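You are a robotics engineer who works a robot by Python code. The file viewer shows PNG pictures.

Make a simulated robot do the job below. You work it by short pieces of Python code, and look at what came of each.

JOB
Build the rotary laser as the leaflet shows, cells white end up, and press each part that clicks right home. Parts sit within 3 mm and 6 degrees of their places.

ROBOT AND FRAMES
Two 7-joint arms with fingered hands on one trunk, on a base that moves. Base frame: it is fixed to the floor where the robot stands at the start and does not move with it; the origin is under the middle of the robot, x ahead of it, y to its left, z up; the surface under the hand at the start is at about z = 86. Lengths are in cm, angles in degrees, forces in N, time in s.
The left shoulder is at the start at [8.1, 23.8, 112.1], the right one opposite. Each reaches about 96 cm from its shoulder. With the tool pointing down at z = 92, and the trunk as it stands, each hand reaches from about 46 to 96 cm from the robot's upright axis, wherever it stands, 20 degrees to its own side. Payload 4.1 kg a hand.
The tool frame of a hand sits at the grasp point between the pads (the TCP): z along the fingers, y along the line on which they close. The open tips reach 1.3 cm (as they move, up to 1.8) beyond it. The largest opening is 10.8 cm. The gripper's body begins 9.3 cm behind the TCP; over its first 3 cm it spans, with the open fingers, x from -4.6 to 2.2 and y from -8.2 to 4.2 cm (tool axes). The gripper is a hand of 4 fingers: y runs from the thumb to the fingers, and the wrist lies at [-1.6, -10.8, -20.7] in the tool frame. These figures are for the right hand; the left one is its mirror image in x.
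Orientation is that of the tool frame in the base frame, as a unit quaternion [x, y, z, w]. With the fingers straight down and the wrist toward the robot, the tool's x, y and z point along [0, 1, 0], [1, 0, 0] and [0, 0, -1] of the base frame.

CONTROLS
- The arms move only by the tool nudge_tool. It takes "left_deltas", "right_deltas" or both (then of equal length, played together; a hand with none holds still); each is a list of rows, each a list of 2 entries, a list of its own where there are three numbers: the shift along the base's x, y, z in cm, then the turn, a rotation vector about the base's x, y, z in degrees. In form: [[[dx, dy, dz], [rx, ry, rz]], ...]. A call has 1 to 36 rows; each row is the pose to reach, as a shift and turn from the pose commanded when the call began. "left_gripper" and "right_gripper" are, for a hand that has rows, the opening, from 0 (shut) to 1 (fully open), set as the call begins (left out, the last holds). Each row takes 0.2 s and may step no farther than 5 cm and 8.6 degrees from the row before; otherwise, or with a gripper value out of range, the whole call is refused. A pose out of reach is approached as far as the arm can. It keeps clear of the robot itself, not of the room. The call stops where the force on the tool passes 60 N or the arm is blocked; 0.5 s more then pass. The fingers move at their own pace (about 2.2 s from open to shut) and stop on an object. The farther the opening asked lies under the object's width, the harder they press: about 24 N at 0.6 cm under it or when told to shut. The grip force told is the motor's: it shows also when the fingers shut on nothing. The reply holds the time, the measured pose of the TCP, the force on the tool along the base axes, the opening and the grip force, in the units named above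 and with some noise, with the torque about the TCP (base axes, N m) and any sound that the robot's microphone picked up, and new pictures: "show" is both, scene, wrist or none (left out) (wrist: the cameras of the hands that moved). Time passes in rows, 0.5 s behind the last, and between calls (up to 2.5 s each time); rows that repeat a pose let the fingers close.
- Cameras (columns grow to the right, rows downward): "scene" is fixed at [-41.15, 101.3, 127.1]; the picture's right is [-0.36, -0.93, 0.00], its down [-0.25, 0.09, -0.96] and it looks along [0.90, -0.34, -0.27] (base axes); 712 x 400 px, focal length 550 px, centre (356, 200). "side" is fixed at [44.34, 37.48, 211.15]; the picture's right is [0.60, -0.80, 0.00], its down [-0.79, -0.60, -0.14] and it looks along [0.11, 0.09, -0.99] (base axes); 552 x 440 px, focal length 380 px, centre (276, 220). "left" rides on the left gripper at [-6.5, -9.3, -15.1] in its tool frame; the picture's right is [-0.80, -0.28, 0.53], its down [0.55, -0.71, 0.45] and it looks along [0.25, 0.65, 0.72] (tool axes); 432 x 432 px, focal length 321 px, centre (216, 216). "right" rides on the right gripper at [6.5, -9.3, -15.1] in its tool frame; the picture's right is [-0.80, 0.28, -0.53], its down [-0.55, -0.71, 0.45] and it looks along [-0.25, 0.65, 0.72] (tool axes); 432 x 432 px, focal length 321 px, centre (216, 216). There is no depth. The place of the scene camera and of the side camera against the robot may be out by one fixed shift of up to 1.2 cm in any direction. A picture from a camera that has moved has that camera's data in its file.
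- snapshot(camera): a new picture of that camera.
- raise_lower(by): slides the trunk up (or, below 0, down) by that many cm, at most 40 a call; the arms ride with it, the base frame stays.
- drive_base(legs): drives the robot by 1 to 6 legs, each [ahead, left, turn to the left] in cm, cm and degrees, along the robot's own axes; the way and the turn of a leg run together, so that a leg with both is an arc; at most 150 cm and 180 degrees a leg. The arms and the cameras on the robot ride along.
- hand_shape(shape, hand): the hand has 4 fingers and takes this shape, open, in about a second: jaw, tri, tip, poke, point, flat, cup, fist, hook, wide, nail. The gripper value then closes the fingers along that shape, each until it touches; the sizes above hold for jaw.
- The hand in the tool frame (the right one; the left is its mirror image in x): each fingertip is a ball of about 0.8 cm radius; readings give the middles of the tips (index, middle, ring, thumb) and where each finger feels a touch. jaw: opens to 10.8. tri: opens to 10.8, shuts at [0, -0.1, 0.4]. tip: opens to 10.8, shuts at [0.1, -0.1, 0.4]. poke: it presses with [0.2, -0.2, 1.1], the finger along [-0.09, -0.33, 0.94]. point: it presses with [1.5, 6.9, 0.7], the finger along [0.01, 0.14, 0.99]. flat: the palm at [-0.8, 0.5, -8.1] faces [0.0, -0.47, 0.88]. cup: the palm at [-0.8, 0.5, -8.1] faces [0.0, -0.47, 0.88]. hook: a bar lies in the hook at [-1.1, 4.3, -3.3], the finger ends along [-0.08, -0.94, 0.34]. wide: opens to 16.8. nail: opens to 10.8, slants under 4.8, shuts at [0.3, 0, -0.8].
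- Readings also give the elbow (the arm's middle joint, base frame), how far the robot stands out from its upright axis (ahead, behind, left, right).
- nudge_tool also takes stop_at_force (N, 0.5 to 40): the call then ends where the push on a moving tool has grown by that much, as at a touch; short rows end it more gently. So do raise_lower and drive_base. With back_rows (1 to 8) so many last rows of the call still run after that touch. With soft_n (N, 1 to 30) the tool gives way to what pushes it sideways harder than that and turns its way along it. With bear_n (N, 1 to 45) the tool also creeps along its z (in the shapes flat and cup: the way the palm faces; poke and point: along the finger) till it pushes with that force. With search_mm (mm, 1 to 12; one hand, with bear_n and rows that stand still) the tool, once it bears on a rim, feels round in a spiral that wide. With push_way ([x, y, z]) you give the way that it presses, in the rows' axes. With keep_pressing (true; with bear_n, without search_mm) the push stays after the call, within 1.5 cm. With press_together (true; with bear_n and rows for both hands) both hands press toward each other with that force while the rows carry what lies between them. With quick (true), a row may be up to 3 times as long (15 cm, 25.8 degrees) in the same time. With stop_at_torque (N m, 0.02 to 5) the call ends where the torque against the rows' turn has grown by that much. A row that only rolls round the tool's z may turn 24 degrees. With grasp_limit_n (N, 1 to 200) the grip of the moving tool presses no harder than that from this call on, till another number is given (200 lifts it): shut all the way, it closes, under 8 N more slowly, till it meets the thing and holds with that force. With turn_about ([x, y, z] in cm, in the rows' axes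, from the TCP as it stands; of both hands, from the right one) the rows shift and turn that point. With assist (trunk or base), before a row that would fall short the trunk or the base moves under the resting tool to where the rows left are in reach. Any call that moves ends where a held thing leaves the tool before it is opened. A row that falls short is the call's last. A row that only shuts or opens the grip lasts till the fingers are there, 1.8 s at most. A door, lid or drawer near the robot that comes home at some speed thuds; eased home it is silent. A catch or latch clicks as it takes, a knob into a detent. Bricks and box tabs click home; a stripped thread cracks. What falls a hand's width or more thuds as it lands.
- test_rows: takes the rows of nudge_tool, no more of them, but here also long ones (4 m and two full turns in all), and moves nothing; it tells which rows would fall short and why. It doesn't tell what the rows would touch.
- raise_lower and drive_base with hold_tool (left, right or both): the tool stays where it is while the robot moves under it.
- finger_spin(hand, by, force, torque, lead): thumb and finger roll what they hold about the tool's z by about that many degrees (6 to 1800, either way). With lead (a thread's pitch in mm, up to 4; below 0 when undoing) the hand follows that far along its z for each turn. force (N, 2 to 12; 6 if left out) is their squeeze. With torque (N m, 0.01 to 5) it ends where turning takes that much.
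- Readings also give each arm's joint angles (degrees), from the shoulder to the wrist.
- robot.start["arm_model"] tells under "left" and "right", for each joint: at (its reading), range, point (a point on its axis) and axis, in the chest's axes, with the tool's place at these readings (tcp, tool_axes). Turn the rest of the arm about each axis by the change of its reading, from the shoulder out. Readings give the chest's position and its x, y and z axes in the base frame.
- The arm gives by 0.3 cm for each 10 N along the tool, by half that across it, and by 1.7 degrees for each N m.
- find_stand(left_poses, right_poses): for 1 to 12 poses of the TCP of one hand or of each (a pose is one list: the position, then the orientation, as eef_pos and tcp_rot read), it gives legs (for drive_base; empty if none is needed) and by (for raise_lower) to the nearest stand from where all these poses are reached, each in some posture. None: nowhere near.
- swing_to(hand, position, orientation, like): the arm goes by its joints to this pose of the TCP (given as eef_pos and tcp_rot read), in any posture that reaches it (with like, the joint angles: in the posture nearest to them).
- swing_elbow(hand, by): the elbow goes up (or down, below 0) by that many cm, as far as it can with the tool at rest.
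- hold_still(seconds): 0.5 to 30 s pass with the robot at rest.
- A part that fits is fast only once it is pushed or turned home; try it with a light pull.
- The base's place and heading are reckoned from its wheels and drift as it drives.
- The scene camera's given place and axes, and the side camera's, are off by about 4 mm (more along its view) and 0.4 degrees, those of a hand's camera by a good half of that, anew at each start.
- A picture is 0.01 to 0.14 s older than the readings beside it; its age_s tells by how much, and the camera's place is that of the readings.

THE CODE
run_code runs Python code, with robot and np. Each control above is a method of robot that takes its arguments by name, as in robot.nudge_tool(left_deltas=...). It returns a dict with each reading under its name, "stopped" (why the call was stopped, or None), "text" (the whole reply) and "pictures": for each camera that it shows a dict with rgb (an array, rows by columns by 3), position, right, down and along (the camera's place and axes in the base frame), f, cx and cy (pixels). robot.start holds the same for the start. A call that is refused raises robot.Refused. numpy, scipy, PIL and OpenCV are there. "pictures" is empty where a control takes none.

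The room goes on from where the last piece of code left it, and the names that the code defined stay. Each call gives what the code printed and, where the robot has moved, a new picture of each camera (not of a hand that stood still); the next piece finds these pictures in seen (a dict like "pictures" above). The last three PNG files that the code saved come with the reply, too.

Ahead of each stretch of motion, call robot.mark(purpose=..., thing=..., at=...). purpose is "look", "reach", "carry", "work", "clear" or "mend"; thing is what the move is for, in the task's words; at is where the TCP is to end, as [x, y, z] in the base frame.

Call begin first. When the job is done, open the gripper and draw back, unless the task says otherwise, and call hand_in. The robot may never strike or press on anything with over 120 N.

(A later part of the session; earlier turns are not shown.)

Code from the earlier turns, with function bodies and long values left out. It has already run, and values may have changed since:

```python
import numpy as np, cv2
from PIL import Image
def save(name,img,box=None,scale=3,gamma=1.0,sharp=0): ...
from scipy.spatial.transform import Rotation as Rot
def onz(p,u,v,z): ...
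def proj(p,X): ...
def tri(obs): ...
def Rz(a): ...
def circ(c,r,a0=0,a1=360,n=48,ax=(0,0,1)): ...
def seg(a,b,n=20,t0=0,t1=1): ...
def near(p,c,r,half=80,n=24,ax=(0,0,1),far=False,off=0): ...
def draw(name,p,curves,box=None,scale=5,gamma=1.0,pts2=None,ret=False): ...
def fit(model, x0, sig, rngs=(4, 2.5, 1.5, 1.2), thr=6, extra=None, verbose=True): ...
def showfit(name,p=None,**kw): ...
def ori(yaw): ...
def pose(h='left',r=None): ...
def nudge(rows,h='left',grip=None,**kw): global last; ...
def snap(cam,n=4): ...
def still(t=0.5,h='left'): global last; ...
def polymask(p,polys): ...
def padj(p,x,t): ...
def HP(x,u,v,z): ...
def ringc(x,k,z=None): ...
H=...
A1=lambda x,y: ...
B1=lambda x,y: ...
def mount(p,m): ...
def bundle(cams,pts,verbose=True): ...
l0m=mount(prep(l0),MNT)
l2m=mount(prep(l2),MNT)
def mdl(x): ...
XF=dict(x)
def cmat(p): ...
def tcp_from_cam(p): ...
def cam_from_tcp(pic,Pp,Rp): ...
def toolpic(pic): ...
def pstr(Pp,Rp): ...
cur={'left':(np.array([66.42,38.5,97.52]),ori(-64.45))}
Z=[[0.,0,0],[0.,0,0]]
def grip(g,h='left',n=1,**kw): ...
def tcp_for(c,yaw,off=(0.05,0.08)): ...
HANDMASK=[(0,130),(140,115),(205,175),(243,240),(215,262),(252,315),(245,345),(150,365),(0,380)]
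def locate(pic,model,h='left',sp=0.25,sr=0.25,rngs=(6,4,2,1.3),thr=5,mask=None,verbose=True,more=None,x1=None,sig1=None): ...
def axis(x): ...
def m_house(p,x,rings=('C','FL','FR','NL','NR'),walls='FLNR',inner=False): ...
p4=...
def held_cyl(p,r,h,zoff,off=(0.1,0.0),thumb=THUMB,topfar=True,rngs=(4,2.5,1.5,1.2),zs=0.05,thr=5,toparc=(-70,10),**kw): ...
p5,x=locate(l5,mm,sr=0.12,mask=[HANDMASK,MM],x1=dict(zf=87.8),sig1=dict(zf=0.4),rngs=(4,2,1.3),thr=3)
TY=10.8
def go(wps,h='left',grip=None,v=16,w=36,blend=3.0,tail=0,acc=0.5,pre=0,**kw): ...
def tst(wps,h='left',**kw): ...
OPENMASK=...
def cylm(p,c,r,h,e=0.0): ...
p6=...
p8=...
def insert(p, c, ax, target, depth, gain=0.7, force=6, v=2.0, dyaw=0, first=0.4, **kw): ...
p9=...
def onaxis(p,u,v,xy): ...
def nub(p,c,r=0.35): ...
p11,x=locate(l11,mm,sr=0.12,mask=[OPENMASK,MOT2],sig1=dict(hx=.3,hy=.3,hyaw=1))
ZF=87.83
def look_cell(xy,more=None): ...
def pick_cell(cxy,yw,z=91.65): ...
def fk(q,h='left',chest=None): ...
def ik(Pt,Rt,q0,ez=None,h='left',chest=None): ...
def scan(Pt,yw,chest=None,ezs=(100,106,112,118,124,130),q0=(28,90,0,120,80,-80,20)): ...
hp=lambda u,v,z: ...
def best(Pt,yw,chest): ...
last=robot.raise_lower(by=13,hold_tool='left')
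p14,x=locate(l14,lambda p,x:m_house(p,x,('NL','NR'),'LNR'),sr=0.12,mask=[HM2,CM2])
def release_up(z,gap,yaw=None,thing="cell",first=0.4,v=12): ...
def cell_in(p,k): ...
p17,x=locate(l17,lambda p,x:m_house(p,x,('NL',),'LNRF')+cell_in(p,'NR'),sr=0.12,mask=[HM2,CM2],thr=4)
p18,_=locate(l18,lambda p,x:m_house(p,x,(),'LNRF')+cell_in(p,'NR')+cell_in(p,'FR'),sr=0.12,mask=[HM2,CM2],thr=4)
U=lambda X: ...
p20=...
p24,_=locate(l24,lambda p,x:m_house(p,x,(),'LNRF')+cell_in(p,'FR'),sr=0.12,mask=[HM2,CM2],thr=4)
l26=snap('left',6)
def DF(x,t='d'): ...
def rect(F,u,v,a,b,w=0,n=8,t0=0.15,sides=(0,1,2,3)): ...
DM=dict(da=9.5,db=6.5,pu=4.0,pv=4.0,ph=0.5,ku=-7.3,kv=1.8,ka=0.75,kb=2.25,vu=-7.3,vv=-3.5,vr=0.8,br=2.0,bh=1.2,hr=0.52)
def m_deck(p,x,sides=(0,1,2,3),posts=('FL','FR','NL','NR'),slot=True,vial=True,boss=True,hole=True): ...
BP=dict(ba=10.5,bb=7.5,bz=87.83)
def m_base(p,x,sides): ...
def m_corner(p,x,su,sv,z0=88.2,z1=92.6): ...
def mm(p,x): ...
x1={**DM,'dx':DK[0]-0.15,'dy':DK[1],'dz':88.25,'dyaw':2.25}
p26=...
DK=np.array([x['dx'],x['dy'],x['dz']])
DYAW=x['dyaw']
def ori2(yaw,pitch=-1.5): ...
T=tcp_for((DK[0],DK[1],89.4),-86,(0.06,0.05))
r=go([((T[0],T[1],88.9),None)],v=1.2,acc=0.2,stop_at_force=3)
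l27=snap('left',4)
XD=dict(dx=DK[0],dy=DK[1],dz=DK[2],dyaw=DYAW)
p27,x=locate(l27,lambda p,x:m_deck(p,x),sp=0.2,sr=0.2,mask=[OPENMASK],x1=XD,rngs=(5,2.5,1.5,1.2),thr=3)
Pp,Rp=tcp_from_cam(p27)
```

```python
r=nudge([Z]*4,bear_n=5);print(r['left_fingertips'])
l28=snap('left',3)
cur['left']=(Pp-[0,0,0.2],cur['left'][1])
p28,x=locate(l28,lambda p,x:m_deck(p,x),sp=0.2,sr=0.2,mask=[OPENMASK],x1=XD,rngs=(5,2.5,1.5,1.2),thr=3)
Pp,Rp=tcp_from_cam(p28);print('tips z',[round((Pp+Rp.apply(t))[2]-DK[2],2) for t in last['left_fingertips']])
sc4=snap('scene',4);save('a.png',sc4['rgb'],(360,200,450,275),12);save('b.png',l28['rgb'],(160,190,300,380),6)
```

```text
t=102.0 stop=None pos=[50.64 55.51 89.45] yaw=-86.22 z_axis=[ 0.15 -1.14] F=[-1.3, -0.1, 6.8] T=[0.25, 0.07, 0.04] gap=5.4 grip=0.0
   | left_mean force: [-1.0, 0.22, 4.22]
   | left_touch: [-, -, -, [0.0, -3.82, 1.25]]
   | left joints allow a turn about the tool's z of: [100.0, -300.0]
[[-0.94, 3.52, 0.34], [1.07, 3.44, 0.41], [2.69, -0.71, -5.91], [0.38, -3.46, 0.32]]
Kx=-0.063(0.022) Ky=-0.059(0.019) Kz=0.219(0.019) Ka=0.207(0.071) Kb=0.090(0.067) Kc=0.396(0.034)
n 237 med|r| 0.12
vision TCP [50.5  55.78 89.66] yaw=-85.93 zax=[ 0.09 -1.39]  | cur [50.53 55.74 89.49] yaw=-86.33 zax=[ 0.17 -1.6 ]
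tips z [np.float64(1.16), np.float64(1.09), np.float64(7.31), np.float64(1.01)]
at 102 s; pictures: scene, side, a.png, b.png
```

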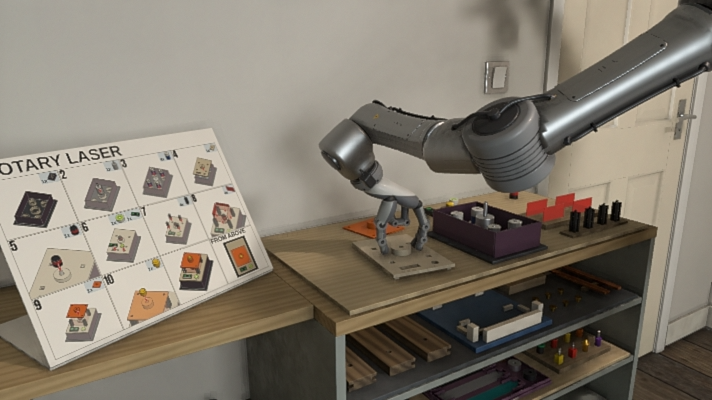

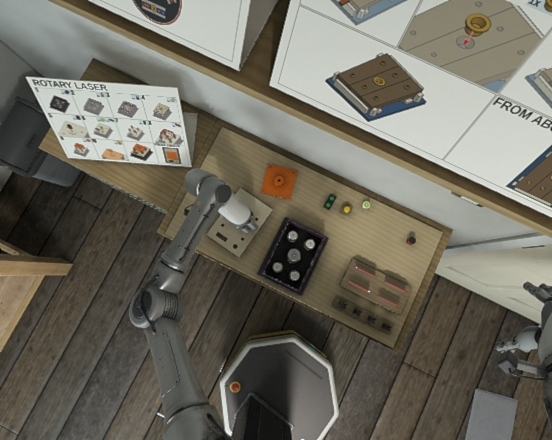

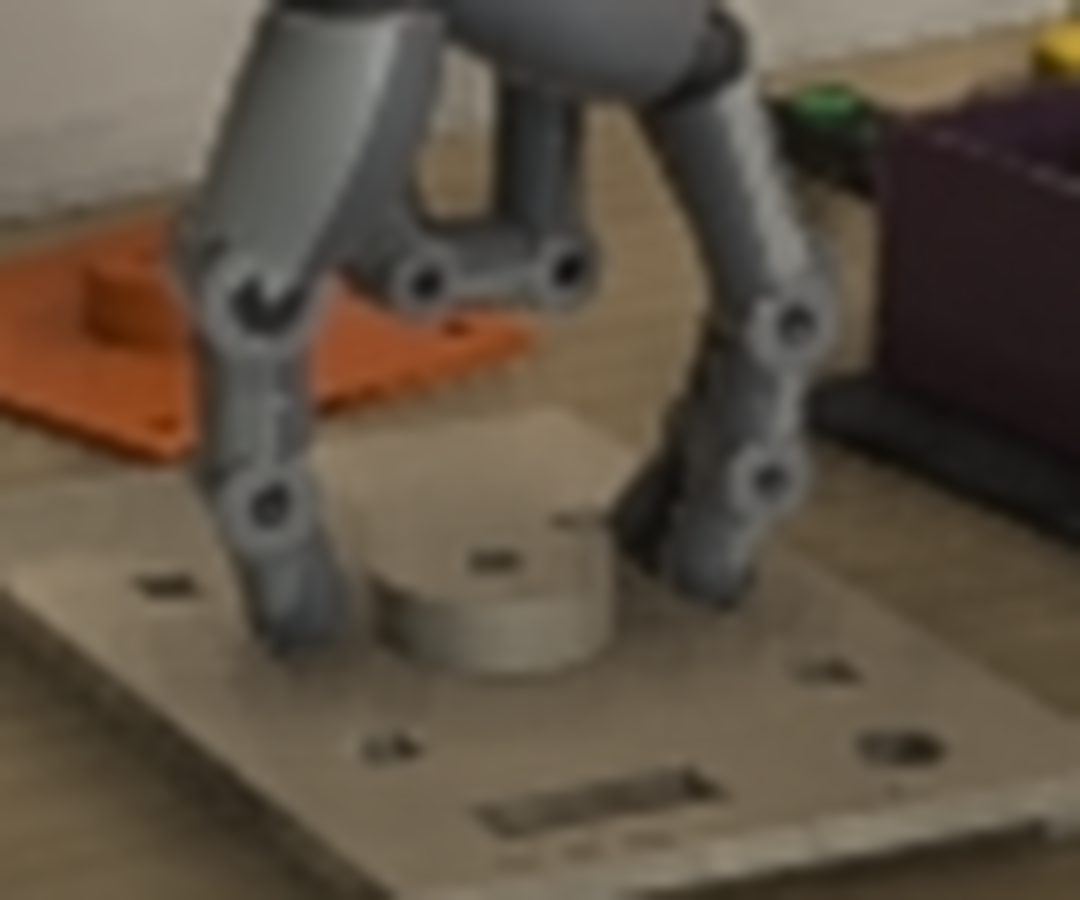

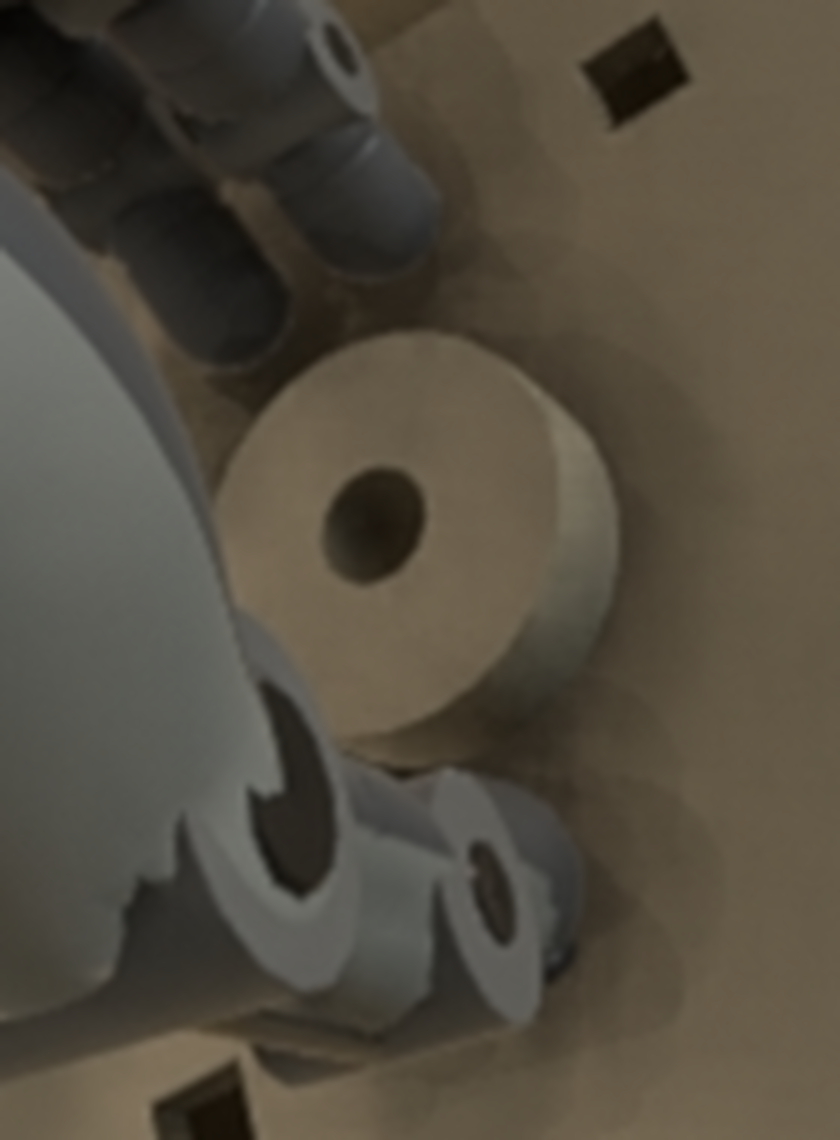

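```python
rv=cur['left'][1].apply([2.2,0,0])
rows=[[[0.,0,-0.12*k],[float(t) for t in rv*k]] for k in(0.5,1,1,1)]
r=nudge(rows,bear_n=7);print(r['left_fingertips'])
cur['left']=(cur['left'][0],Rot.from_rotvec(np.radians(rv))*cur['left'][1])
r=grip(0,n=6,bear_n=6,grasp_limit_n=200)
l29=snap('left',3)
cur['left']=(Pp-[0,0,0.15],cur['left'][1])
p29,x=locate(l29,lambda p,x:m_deck(p,x,boss=False),sp=0.2,sr=0.4,mask=[HANDMASK],x1=XD,rngs=(6,4,2.5,1.5,1.2),thr=3)
Pp,Rp=tcp_from_cam(p29);print('tips z',[round((Pp+Rp.apply(t))[2]-DK[2],2) for t in last['left_fingertips']])
showfit('a.png',box=(100,100,432,432),scale=3)
```

```text
t=103.0 stop=None pos=[50.63 55.62 89.34] yaw=-86.10 z_axis=[-0.12  0.23] F=[-0.6, -1.4, 5.2] T=[-0.2, 0.01, 0.0] gap=5.48 grip=0.0
   | left_mean force: [0.17, -1.17, 6.08]
   | left_touch: [[-1.36, 3.58, 1.28], [1.39, 3.42, 1.3], -, -]
   | left joints allow a turn about the tool's z of: [110.0, -300.0]
[[-0.94, 3.52, 0.34], [1.07, 3.44, 0.41], [2.69, -0.71, -5.91], [0.38, -3.46, 0.32]]
t=105.3 stop=None pos=[50.73 55.59 89.23] yaw=-86.33 z_axis=[0.1  0.35] F=[0.8, -0.3, 6.8] T=[-0.12, -0.07, -0.12] gap=3.11 grip=23.8
   | left_mean force: [0.55, -0.85, 5.05]
   | left_touch: [[-0.68, 1.59, 0.3], [0.92, 1.68, 0.55], -, [-0.04, -2.1, 0.26]]
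   | left joints allow a turn about the tool's z of: [110.0, -300.0]
[[-0.95, 2.1, 0.29], [0.9, 2.14, 0.45], [2.76, -0.71, -6.85], [0.23, -2.67, 0.33]] [('left_touch', [[-0.68, 1.59, 0.3], [0.92, 1.68, 0.55], None, [-0.04, -2.1, 0.26]])]
Kx=0.058(0.025) Ky=-0.021(0.021) Kz=0.022(0.021) Ka=-0.257(0.081) Kb=0.013(0.076) Kc=0.320(0.034)
n 199 med|r| 0.11
vision TCP [50.61 55.73 89.57] yaw=-86.01 zax=[0.01 0.34]  | cur [50.5  55.78 89.51] yaw=-86.33 zax=[0.03 0.6 ]
tips z [np.float64(1.02), np.float64(0.86), np.float64(8.18), np.float64(1.01)]
a.png box (100, 100, 432, 432) scale 3
at 105 s; pictures: scene, left, side, a.png
```

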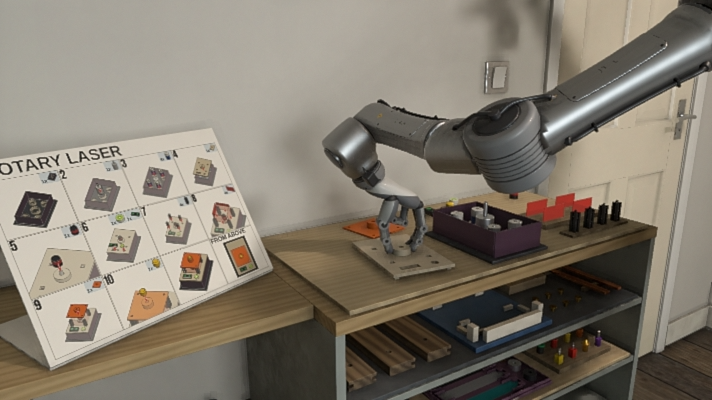

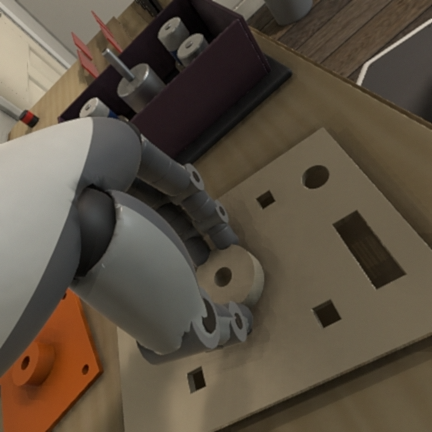

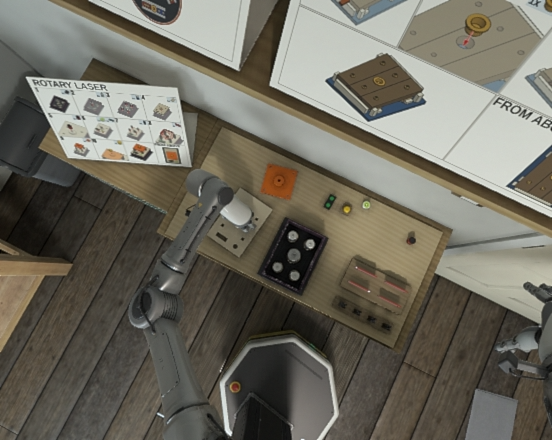

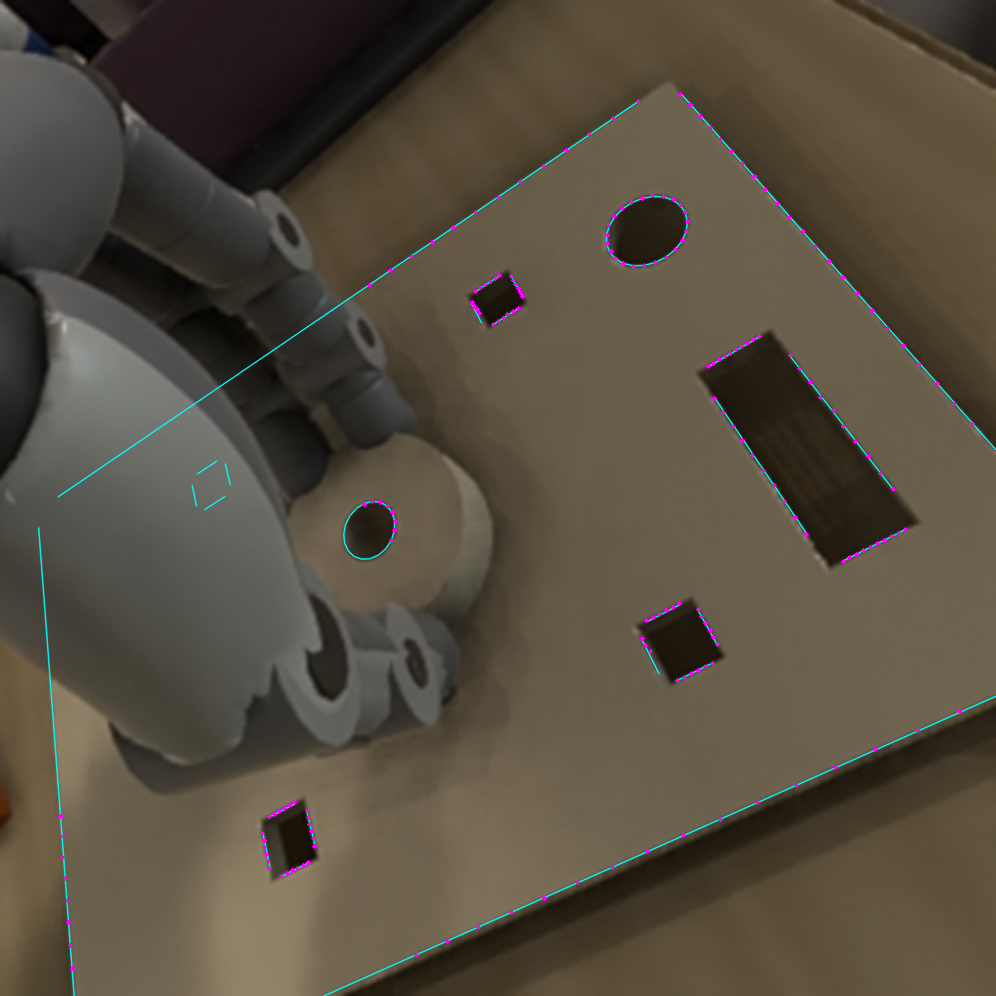

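```python
def deck_in_tool(pic,x0=None):
    # deck pose with the tool set upright at the origin, yaw -86
    q=cam_from_tcp(pic,np.zeros(3),ori(-86));polymask(q,[HANDMASK])
    x0=x0 or dict(dx=0,dy=0,dz=-1.33,dyaw=2.77,drx=0,dry=0)
    return fit(lambda x:m_deck(q,x,boss=False),x0,dict(dx=.3,dy=.3,dz=.3,dyaw=2,drx=3,dry=3),rngs=(6,4,2.5,1.5,1.2),thr=3)
d0=deck_in_tool(l29)
cur['left']=(np.array([50.61,55.73,89.38]),ori(-86.1))
robot.mark(purpose="carry",thing="deck",at=[52.4,35.05,94.9])
r=go([((50.61,55.73,90.7),None)],v=2.5)
if not r['stopped']:
    d1=deck_in_tool(snap('left',3),d0)
    still(2.5)
    d2=deck_in_tool(snap('left',3),d1)
```

```text
dx=-0.025(0.003) dy=-0.061(0.004) dz=-1.326(0.007) dyaw=2.780(0.035) drx=-0.328(0.084) dry=0.014(0.079)
n 199 med|r| 0.11
t=107.0 stop=None pos=[50.85 55.51 90.44] yaw=-85.99 z_axis=[0.09 0.58] F=[-0.3, -0.2, -2.2] T=[0.04, 0.01, 0.04] gap=3.14 grip=23.7
   | left_touch: [[-0.76, 1.71, 0.25], [0.72, 1.56, 0.44], -, [0.0, -1.99, 0.3]]
   | left joints allow a turn about the tool's z of: [110.0, -310.0]
dx=-0.114(0.003) dy=-0.093(0.005) dz=-1.369(0.007) dyaw=4.710(0.042) drx=0.554(0.086) dry=1.813(0.084)
n 199 med|r| 0.18
t=109.5 stop=None pos=[50.86 55.51 90.42] yaw=-85.99 z_axis=[0.09 0.58] F=[0.1, -0.7, -0.7] T=[-0.03, 0.01, -0.01] gap=2.93 grip=23.8
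   | left_mean force: [-0.01, 0.11, -1.83]
   | left_touch: [[-0.7, 1.69, 0.3], [0.69, 1.6, 0.41], -, [0.03, -2.04, 0.3]]
dx=-0.130(0.003) dy=-0.086(0.005) dz=-1.387(0.007) dyaw=4.576(0.042) drx=0.517(0.085) dry=1.444(0.088)
n 196 med|r| 0.17
at 110 s; pictures: scene, left, side
```

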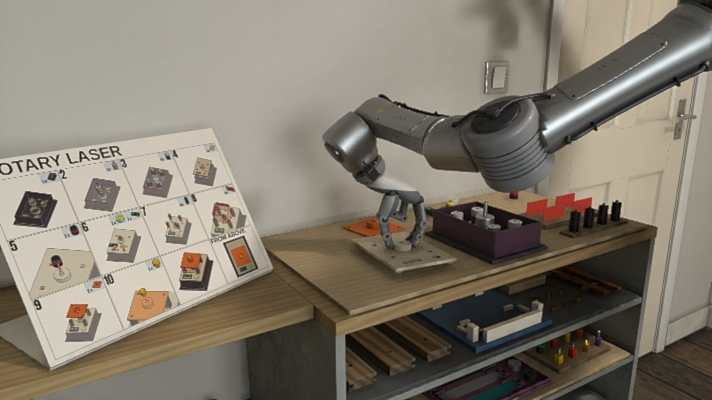

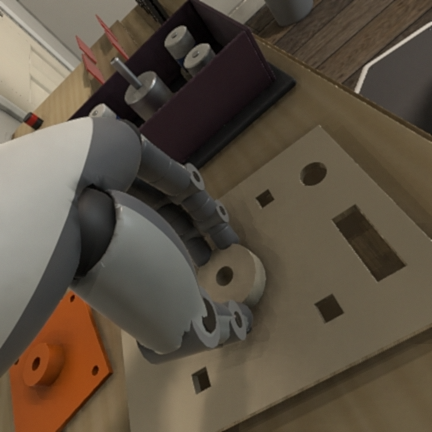

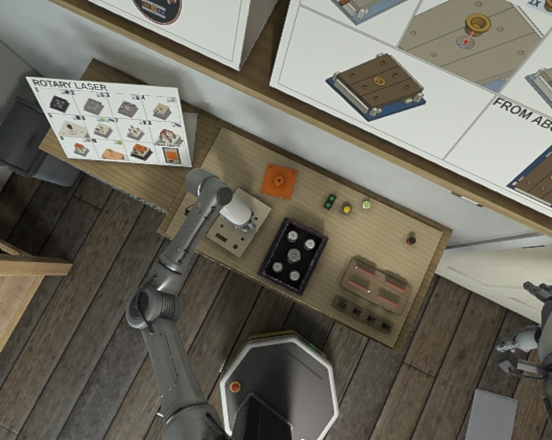

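```python
def deck_tool(d):
    Rd=Rot.from_rotvec(np.radians([d['drx'],d['dry'],0]))*Rot.from_euler('z',d['dyaw'],degrees=True)
    return ori(-86).inv().apply([d['dx'],d['dy'],d['dz']]),ori(-86).inv()*Rd
def tool_for(o_t,R_t,pos,yaw):
    Rt=Rot.from_euler('z',yaw,degrees=True)*R_t.inv();return np.asarray(pos,float)-Rt.apply(o_t),Rt
cur['left']=(cur['left'][0],pose()[1])
Pt,Rt=tool_for(*deck_tool(d2),(H['hx'],H['hy'],97.45),H['hyaw']);print(pstr(Pt,Rt))
Pc=cur['left'][0]
wp=[((Pc[0],Pc[1]-0.5,97.5),Rt),((Pt[0]-0.8,Pt[1]+10,100.1),Rt),((Pt[0],Pt[1],100.0),Rt),(Pt,Rt)]
tst(wp+[(Pt-[0,0,4.2],None)],v=12,blend=2.5)
```

```text
[52.51 35.15 98.84] yaw=-79.79 zax=[ 1.49 -0.36]
17 every row is in reach
at 110 s; pictures: scene, side
```

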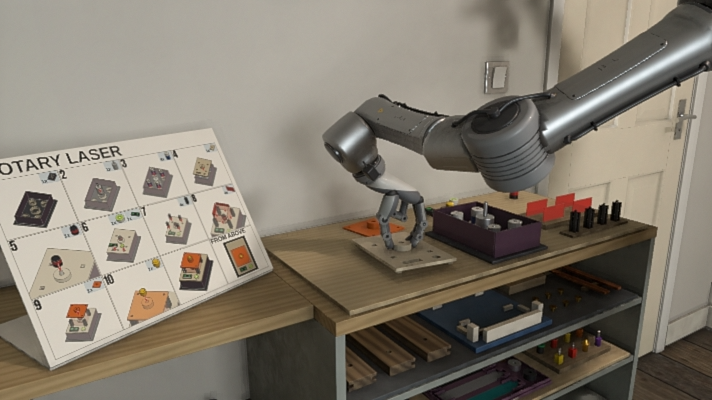

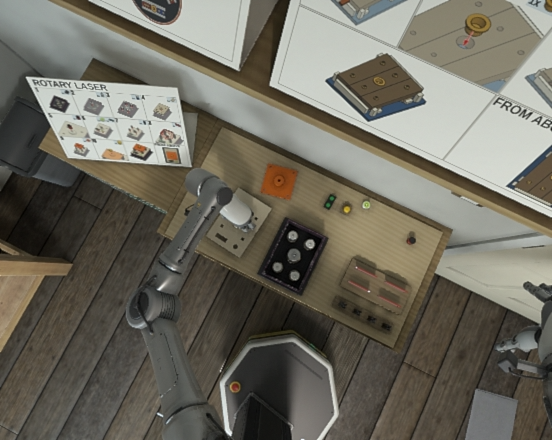

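```python
def nomask(p): q=dict(p);q.pop('mask',None);return q
for nm,p,(u,v) in (('l14 NR',p14,(378,308)),('l17 NL',p17,(226,393)),('l17 FR',p17,(339,100)),('l20 FL',p20,(205,363)),('l24 FL',p24,(183,361)),('l26 NL',p26,(310,111))):
    print(nm,Rz(-H['hyaw'])@(onz(p,u,v,87.8)-[H['hx'],H['hy'],0]))
def mm(x): return m_base(p14,x,(3,))+m_base(p17,x,(3,))+m_base(p20,x,(1,))+m_base(p24,x,(1,))+m_base(p11,x,(3,))
xx=fit(mm,dict(ba=10.3,bb=7.9,bz=87.8),dict(bb=.2,bz=.1),rngs=(4,2,1.3))
ims=[draw('',p,[m[1] for m in m_base(p,{**xx},(0,1,2,3))],(100,80,432,432),2,gamma=0.7,ret=True) for p in(p14,p17,p20,p24)]
Image.fromarray(np.vstack([np.hstack(ims[:2]),np.hstack(ims[2:])])).save('a.png')
```

```text
l14 NR [-10.42  -7.77  87.8 ]
l17 NL [-10.33   7.78  87.8 ]
l17 FR [10.03 -7.98 87.8 ]
l20 FL [10.28  7.83 87.8 ]
l24 FL [10.09  7.99 87.8 ]
l26 NL [-10.27   8.32  87.8 ]
bb=7.967(0.005) bz=87.296(0.058)
n 113 med|r| 0.42
at 110 s; pictures: a.png
```

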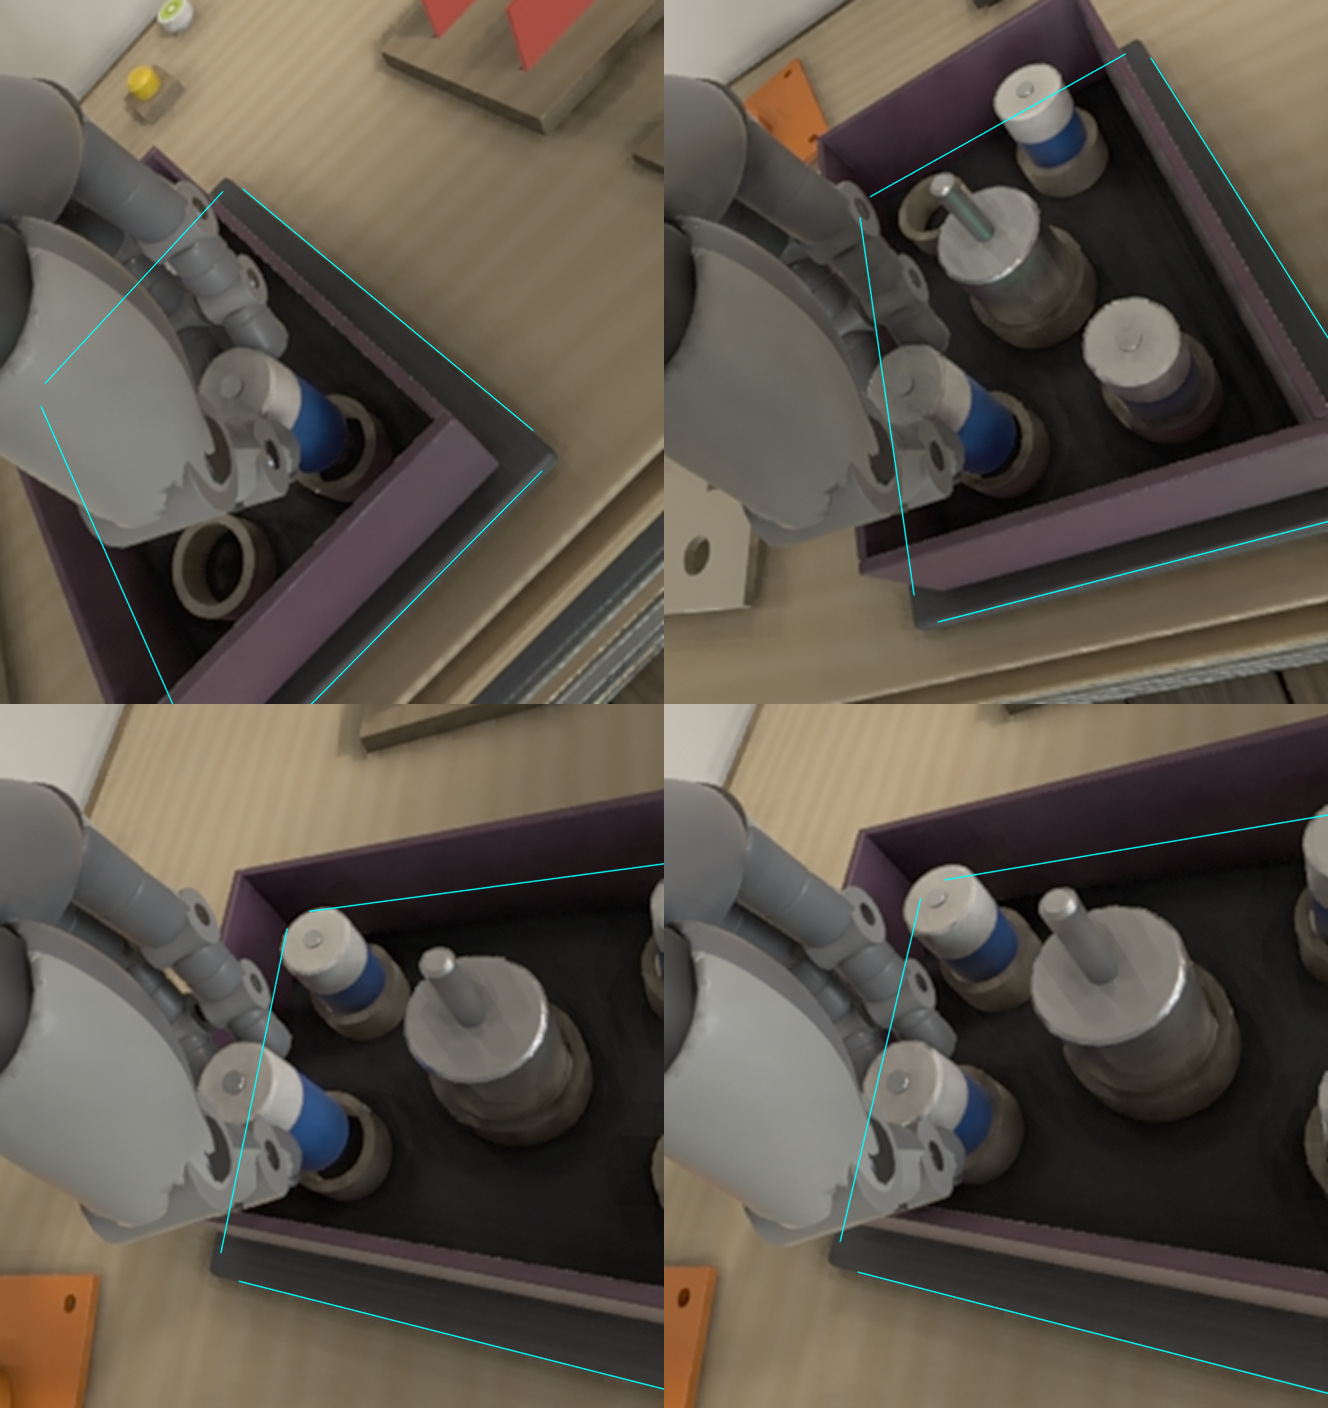

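```python
BP.update(ba=10.3,bb=7.93,bz=87.6)
r=go(wp,v=13,blend=2.5,tail=1,acc=0.6);print(r['left_fingertips'])
l30=snap('left',5);sc5=snap('scene',4);sd5=snap('side',4)
if not r['stopped']: d3=deck_in_tool(l30,d2)
save('a.png',l30['rgb'],(0,0,432,432),3,gamma=0.8)
```

```text
t=113.0 stop=None pos=[52.55 34.87 98.47] yaw=-80.25 z_axis=[ 1.52 -0.33] F=[-0.7, -0.2, -0.9] T=[-0.02, -0.01, 0.02] gap=2.93 grip=23.2
   | left_touch: [[-0.74, 1.65, 0.38], [0.84, 1.64, 0.35], -, [-0.07, -2.01, 0.22]]
   | left joints allow a turn about the tool's z of: [160.0, -180.0]
[[-0.88, 2.19, 0.24], [1.1, 2.05, 0.4], [2.71, -0.39, -7.06], [0.2, -2.49, 0.13]]
dx=-0.093(0.003) dy=-0.069(0.006) dz=-1.373(0.008) dyaw=7.165(0.037) drx=0.602(0.081) dry=0.882(0.078)
n 191 med|r| 0.13
at 113 s; pictures: scene, left, side, a.png
```

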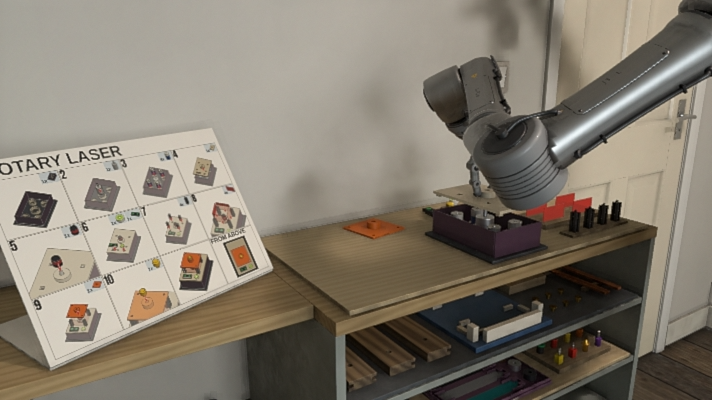

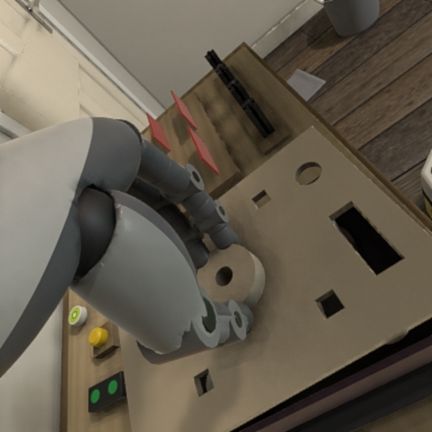

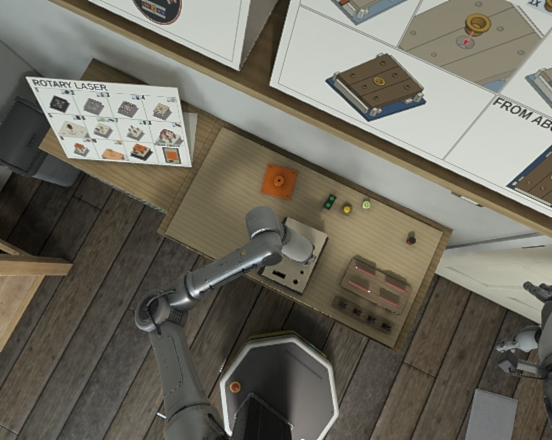

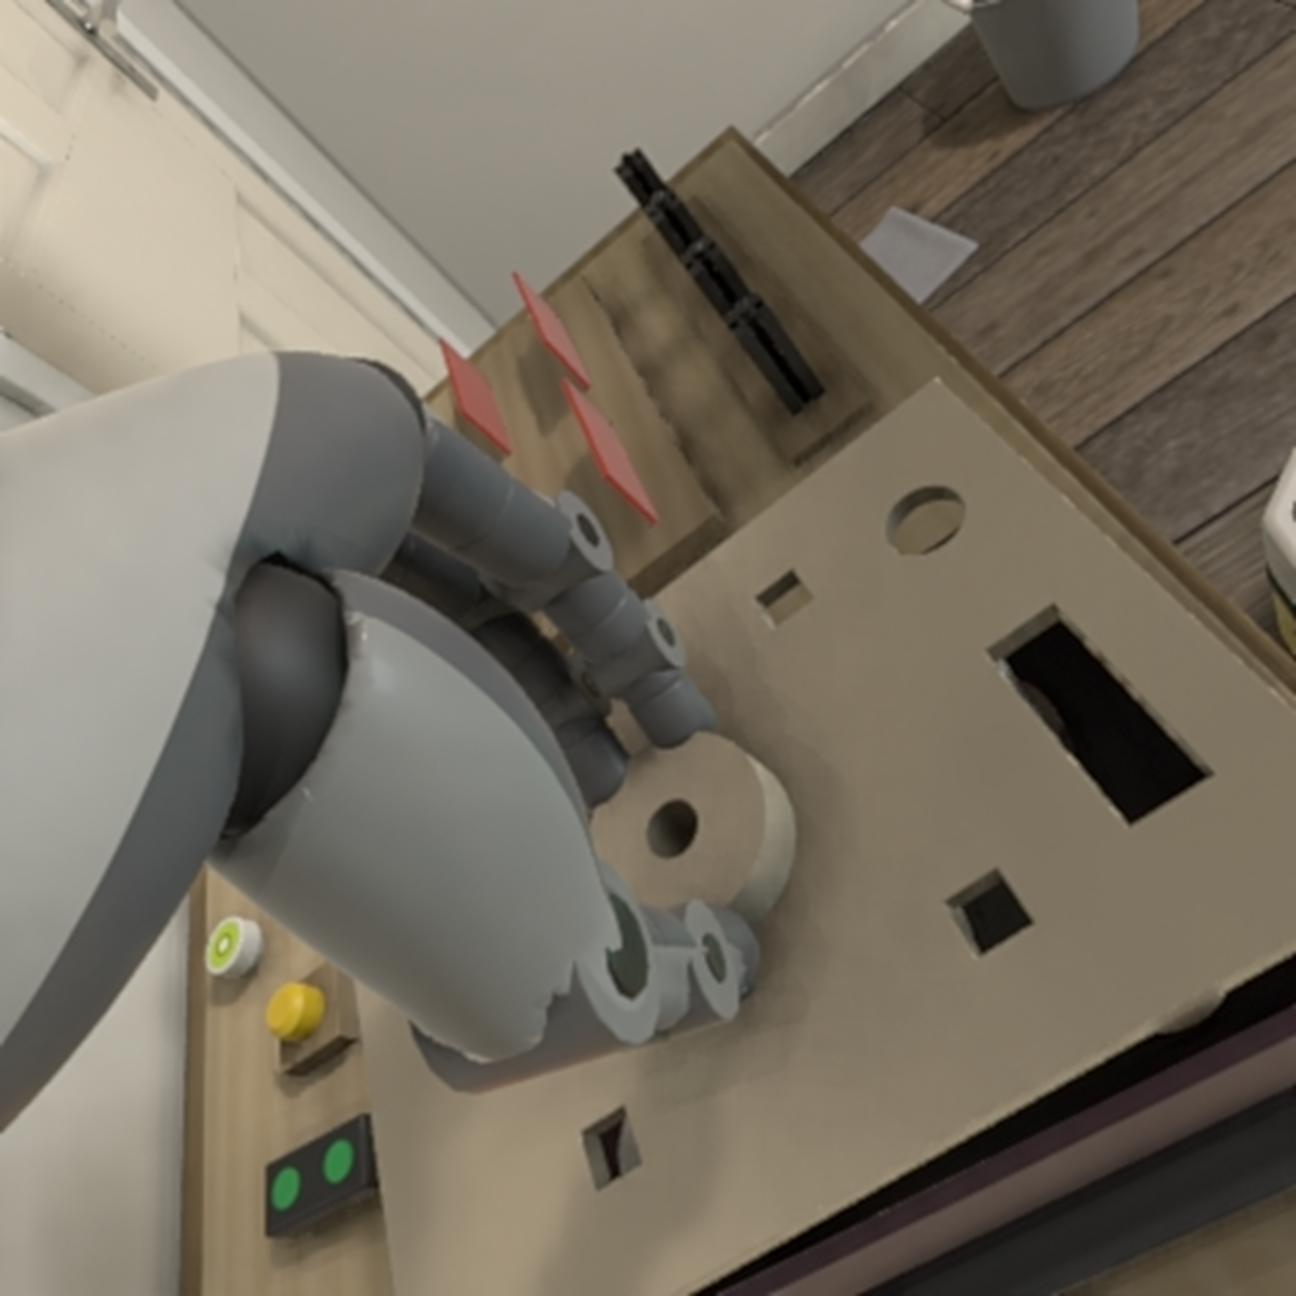

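```python
p2=padj(l2m,XF,'B');p0l=padj(l0m,XF,'A')
KP=dict(kx=73.8,ky=36.07,kz=88.68,kyaw=7.0,ks=1.3,kr=0.72)
VP=dict(vx=80.3,vy=25.96,vz=88.57,vg=0.95)
def m_keyb(p,x):
    x={**KP,**x};return [(p,circ(Rz(x['kyaw'])@[s_*x['ks'],0,0]+[x['kx'],x['ky'],x['kz']],x['kr'],n=20)) for s_ in(1,-1)]
def m_vialtop(p,x):
    x={**VP,**x};return [(p,circ([x['vx'],x['vy'],x['vz']],x['vg'],n=24))]
ps=[nomask(p) for p in(p4,p17,p18,p6,p0l)]
KP.update(fit(lambda x:sum([m_keyb(p,x) for p in ps],[]),KP,dict(kx=.3,ky=.3,kz=.2,kyaw=3,ks=.1,kr=.1),rngs=(4,2.5,1.5,1.2)))
print([np.round(np.median(np.abs(r_)),2) for r_ in fit.rr])
ims=[draw('',p,[m[1] for m in m_keyb(p,{})],tuple(np.clip(np.r_[proj(p,[KP['kx'],KP['ky'],KP['kz']])-35],0,362).astype(int))+tuple(np.clip(np.r_[proj(p,[KP['kx'],KP['ky'],KP['kz']])-35],0,362).astype(int)+70),4,ret=True) for p in ps]
ps=[nomask(p) for p in(p8,p9,p11,p14,p0l)]
VP.update(fit(lambda x:sum([m_vialtop(p,x) for p in ps],[]),VP,dict(vx=.3,vy=.3,vz=.2,vg=.1),rngs=(2.5,1.5,1.2)))
print([np.round(np.median(np.abs(r_)),2) for r_ in fit.rr])
def boxat(p,X,hw):
    a=np.clip(proj(p,X)-hw,0,432-2*hw).astype(int);return (a[0],a[1],a[0]+2*hw,a[1]+2*hw)
ims2=[draw('',p,[m[1] for m in m_vialtop(p,{})],boxat(p,[VP['vx'],VP['vy'],VP['vz']],20),7,ret=True) for p in ps]
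Image.fromarray(np.vstack([np.hstack(ims),np.hstack(ims2)])).save('a.png')
PN=dict(nyaw=11.0,nz=91.43,nw=3.5,nt=0.15,nzb=88.2)
for k,X in dict(FR=(63.92,3.7),NR=(59.04,2.73),FL=(62.2,12.5),NL=(57.3,11.55)).items(): PN['n'+k+'x'],PN['n'+k+'y']=X
def pane_box(x,k):
    R=Rz(x['nyaw']);o=np.array([x['n'+k+'x'],x['n'+k+'y'],0]);return lambda u,v,z:o+R@[u,v,z]
cv=[]
for k in('FR','NR','FL','NL'):
    F=pane_box(PN,k);cv+=[seg(F(0,-3.5,91.43),F(0,3.5,91.43)),seg(F(0,-3.5,91.43),F(0,-3.5,88.2)),seg(F(0,3.5,91.43),F(0,3.5,88.2))]
draw('b.png',p4,cv,(160,10,260,170),7);draw('c.png',p14,cv,(280,0,432,150),7)
```

```text
kx=73.845(0.012) ky=35.994(0.008) kz=88.566(0.011) kyaw=6.913(0.268) ks=1.283(0.007) kr=0.631(0.005)
n 195 med|r| 0.23
[np.float64(0.14), np.float64(0.17), np.float64(0.26), np.float64(0.32), np.float64(0.81), np.float64(0.69), np.float64(0.19), np.float64(0.16), np.float64(0.19), np.float64(0.15)]
vx=80.359(0.060) vy=25.994(0.017) vz=88.547(0.040) vg=1.058(0.010)
n 110 med|r| 0.3
[np.float64(0.34), np.float64(0.3), np.float64(0.33), np.float64(0.23), np.float64(0.25)]
b.png box (160, 10, 260, 170) scale 7
c.png box (280, 0, 432, 150) scale 7
at 113 s; pictures: a.png, b.png, c.png
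```

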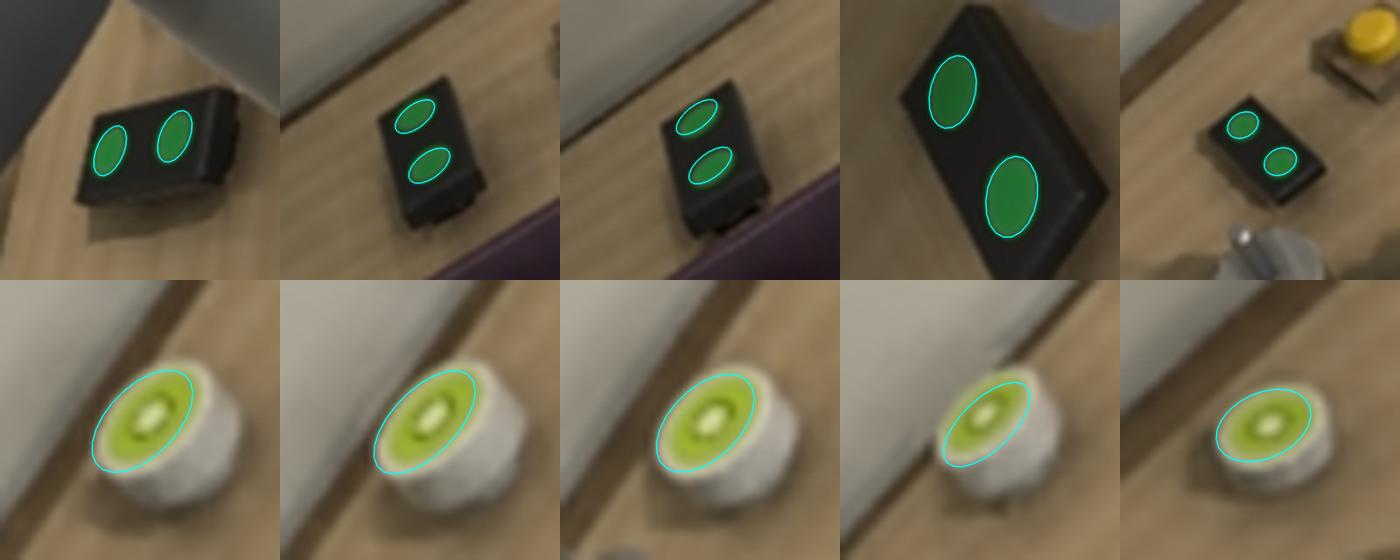

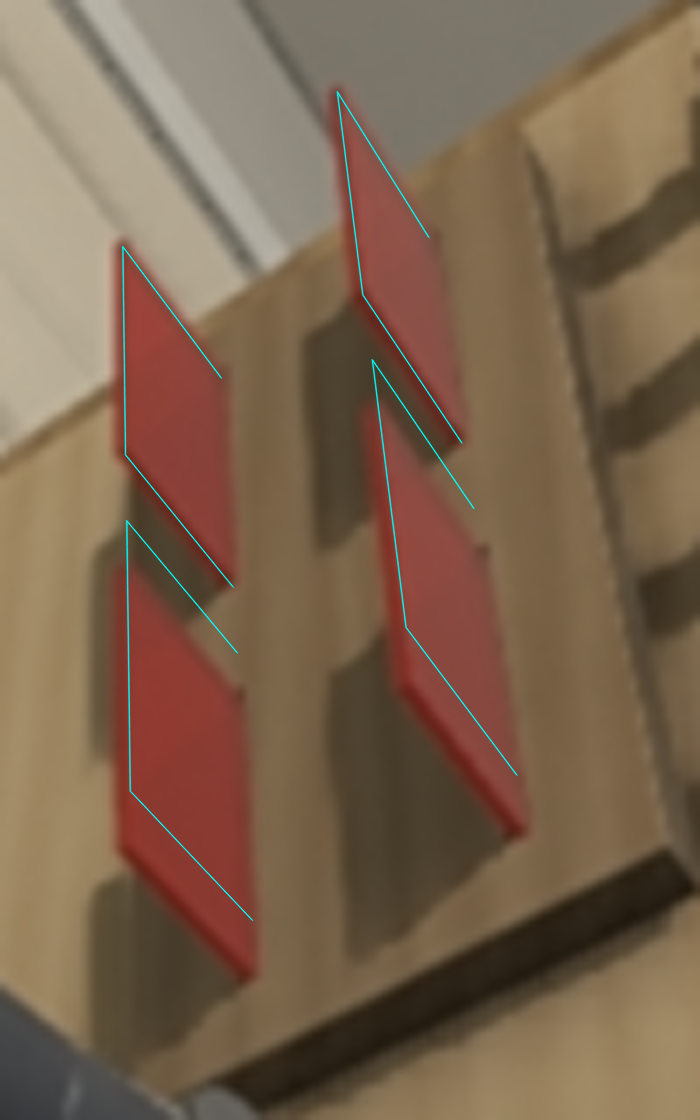

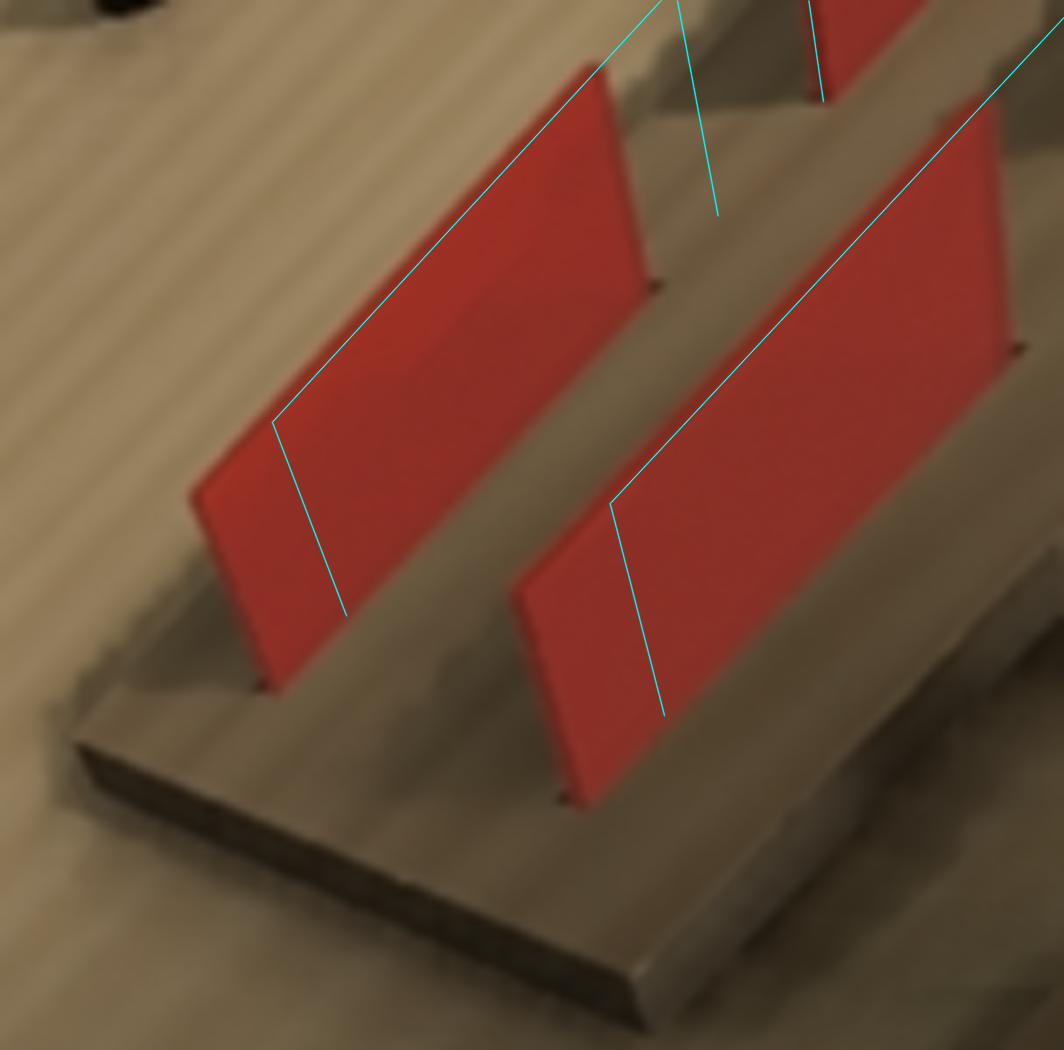

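```python
import itertools
def box_sil(p,F,lo,hi,n=10,t0=0.1,skip_bottom=False,also=()):
    # F(u,v,w)->world ; silhouette edges of a box
    lim=np.array([lo,hi],float);o=F(0,0,0);A=np.c_[F(1,0,0)-o,F(0,1,0)-o,F(0,0,1)-o];c=np.linalg.solve(A,p['position']-o)
    face=lambda ax,s_:(c[ax]>lim[1,ax]) if s_ else (c[ax]<lim[0,ax])
    out=[]
    for ax in range(3):
        b,d=[i for i in range(3) if i!=ax]
        for sb,sd in itertools.product((0,1),(0,1)):
            if skip_bottom and ax!=2 and sd==0: continue
            if face(b,sb)!=face(d,sd):
                a0=np.zeros(3);a0[b]=lim[sb,b];a0[d]=lim[sd,d];a1=a0.copy();a0[ax]=lim[0,ax];a1[ax]=lim[1,ax]
                if np.linalg.norm(a1-a0)>0.5: out.append(seg(F(*a0),F(*a1),n,t0,1-t0))
    return out
def fixed_sil(p,F0,lo,hi,**kw):
    # keep the choice of edges fixed (as seen at the first guess), return them in local coordinates
    o=F0(0,0,0);A=np.c_[F0(1,0,0)-o,F0(0,1,0)-o,F0(0,0,1)-o]
    return [np.linalg.solve(A,(c-o).T).T for c in box_sil(p,F0,lo,hi,**kw)]
PN.update(nFLx=62.03,nFLy=13.53,nNLx=57.12,nNLy=12.57)
def m_panes(p,x,ks=('FR','NR','FL','NL'),ref=None):
    x={**PN,**x};out=[]
    for k in ks:
        F=pane_box(x,k);q=dict(p);q['position']=(ref or p)['position']
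        loc=fixed_sil(q,pane_box(PN,k),(-1e-3,-1,88.2),(1e-3,1,91.4),skip_bottom=True,n=2,t0=0)
        for a,b in loc:
            cv=lambda t:F(np.sign(t[0])*x['nt'],np.sign(t[1])*x['nw'],x['nz'] if t[2]>90 else x['nzb'])
            out.append((p,seg(cv(a),cv(b),10,0.1,0.9)))
    return out
ps=[p4,p5,p14,p8,p11,p20,p2]
sg={k:0.3 for k in PN};sg.update(nyaw=1,nt=0.05,nw=0.1);del sg['nzb']
PN.update(fit(lambda x:sum([m_panes(p,x) for p in ps],[]),PN,sg,rngs=(3,2,1.5,1.2)))
DECKM=[(120,335),(200,205),(312,122),(432,232),(432,322),(225,432),(130,432)]
def mm(p,x): return m_panes(p,x,('FR','NR','NL'),ref=pref)+m_keyb(p,{})+m_house(p,x,(),'L',inner=True)+[(p,seg(HP(H,-9,H['b'],87.85),HP(H,9,H['b'],87.85),30))]+m_base(p,{},(1,))
pref=cam_from_tcp(l30,*cur['left'])
p30,x=locate(l30,mm,sp=0.2,sr=0.25,mask=[HANDMASK,DECKM],rngs=(5,3,2,1.3),thr=4)
showfit('a.png',box=(60,60,432,432),scale=3.4,gamma=0.7)
def deck_world(p,d):
    Pp,Rp=tcp_from_cam(p);o,R=deck_tool(d);Rw=Rp*R;o=Pp+Rp.apply(o);e=Rw.apply([1,0,0])
    print('deck at',o,'off',Rz(-TY)@(o-[H['hx'],H['hy'],0]),'yaw',np.degrees(np.arctan2(e[1],e[0])).round(2),'normal',np.round(Rw.apply([0,0,1])[:2]*57.3,2));return o,Rw
o,Rw=deck_world(p30,d3)
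print('shaft tip',[tri([(p,*nub(p,(H['hx'],H['hy'],96.15),0.4)[0]) for p in(p8,p11,p17,p20,p24)])])
```

```text
nyaw=11.074(0.079) nz=91.898(0.015) nw=3.668(0.017) nt=-0.022(0.005) nFRx=63.827(0.018) nFRy=3.649(0.040) nNRx=59.048(0.022) nNRy=2.506(0.057) nFLx=61.941(0.009) nFLy=13.700(0.015) nNLx=57.096(0.010) nNLy=12.717(0.018)
n 410 med|r| 0.17
Kx=0.167(0.054) Ky=0.258(0.027) Kz=-0.236(0.049) Ka=-0.743(0.062) Kb=0.169(0.097) Kc=-0.483(0.039)
n 172 med|r| 0.16
vision TCP [52.57 35.15 98.69] yaw=-80.27 zax=[ 1.32 -1.11]  | cur [52.51 35.15 98.84] yaw=-79.79 zax=[ 1.49 -0.36]
a.png box (60, 60, 432, 432) scale 3.4
deck at [52.51 35.05 97.31] off [ 0.08 -0.01 97.31] yaw 12.91 normal [-0.38  0.6 ]
shaft tip [(array([52.45, 35.1 , 95.91]), [array([1.1, 1. ]), array([ 0.3, -1.2]), array([-0.6, -0.6]), array([0.3, 0.7]), array([-0.3,  0. ])])]
at 113 s; pictures: a.png
```

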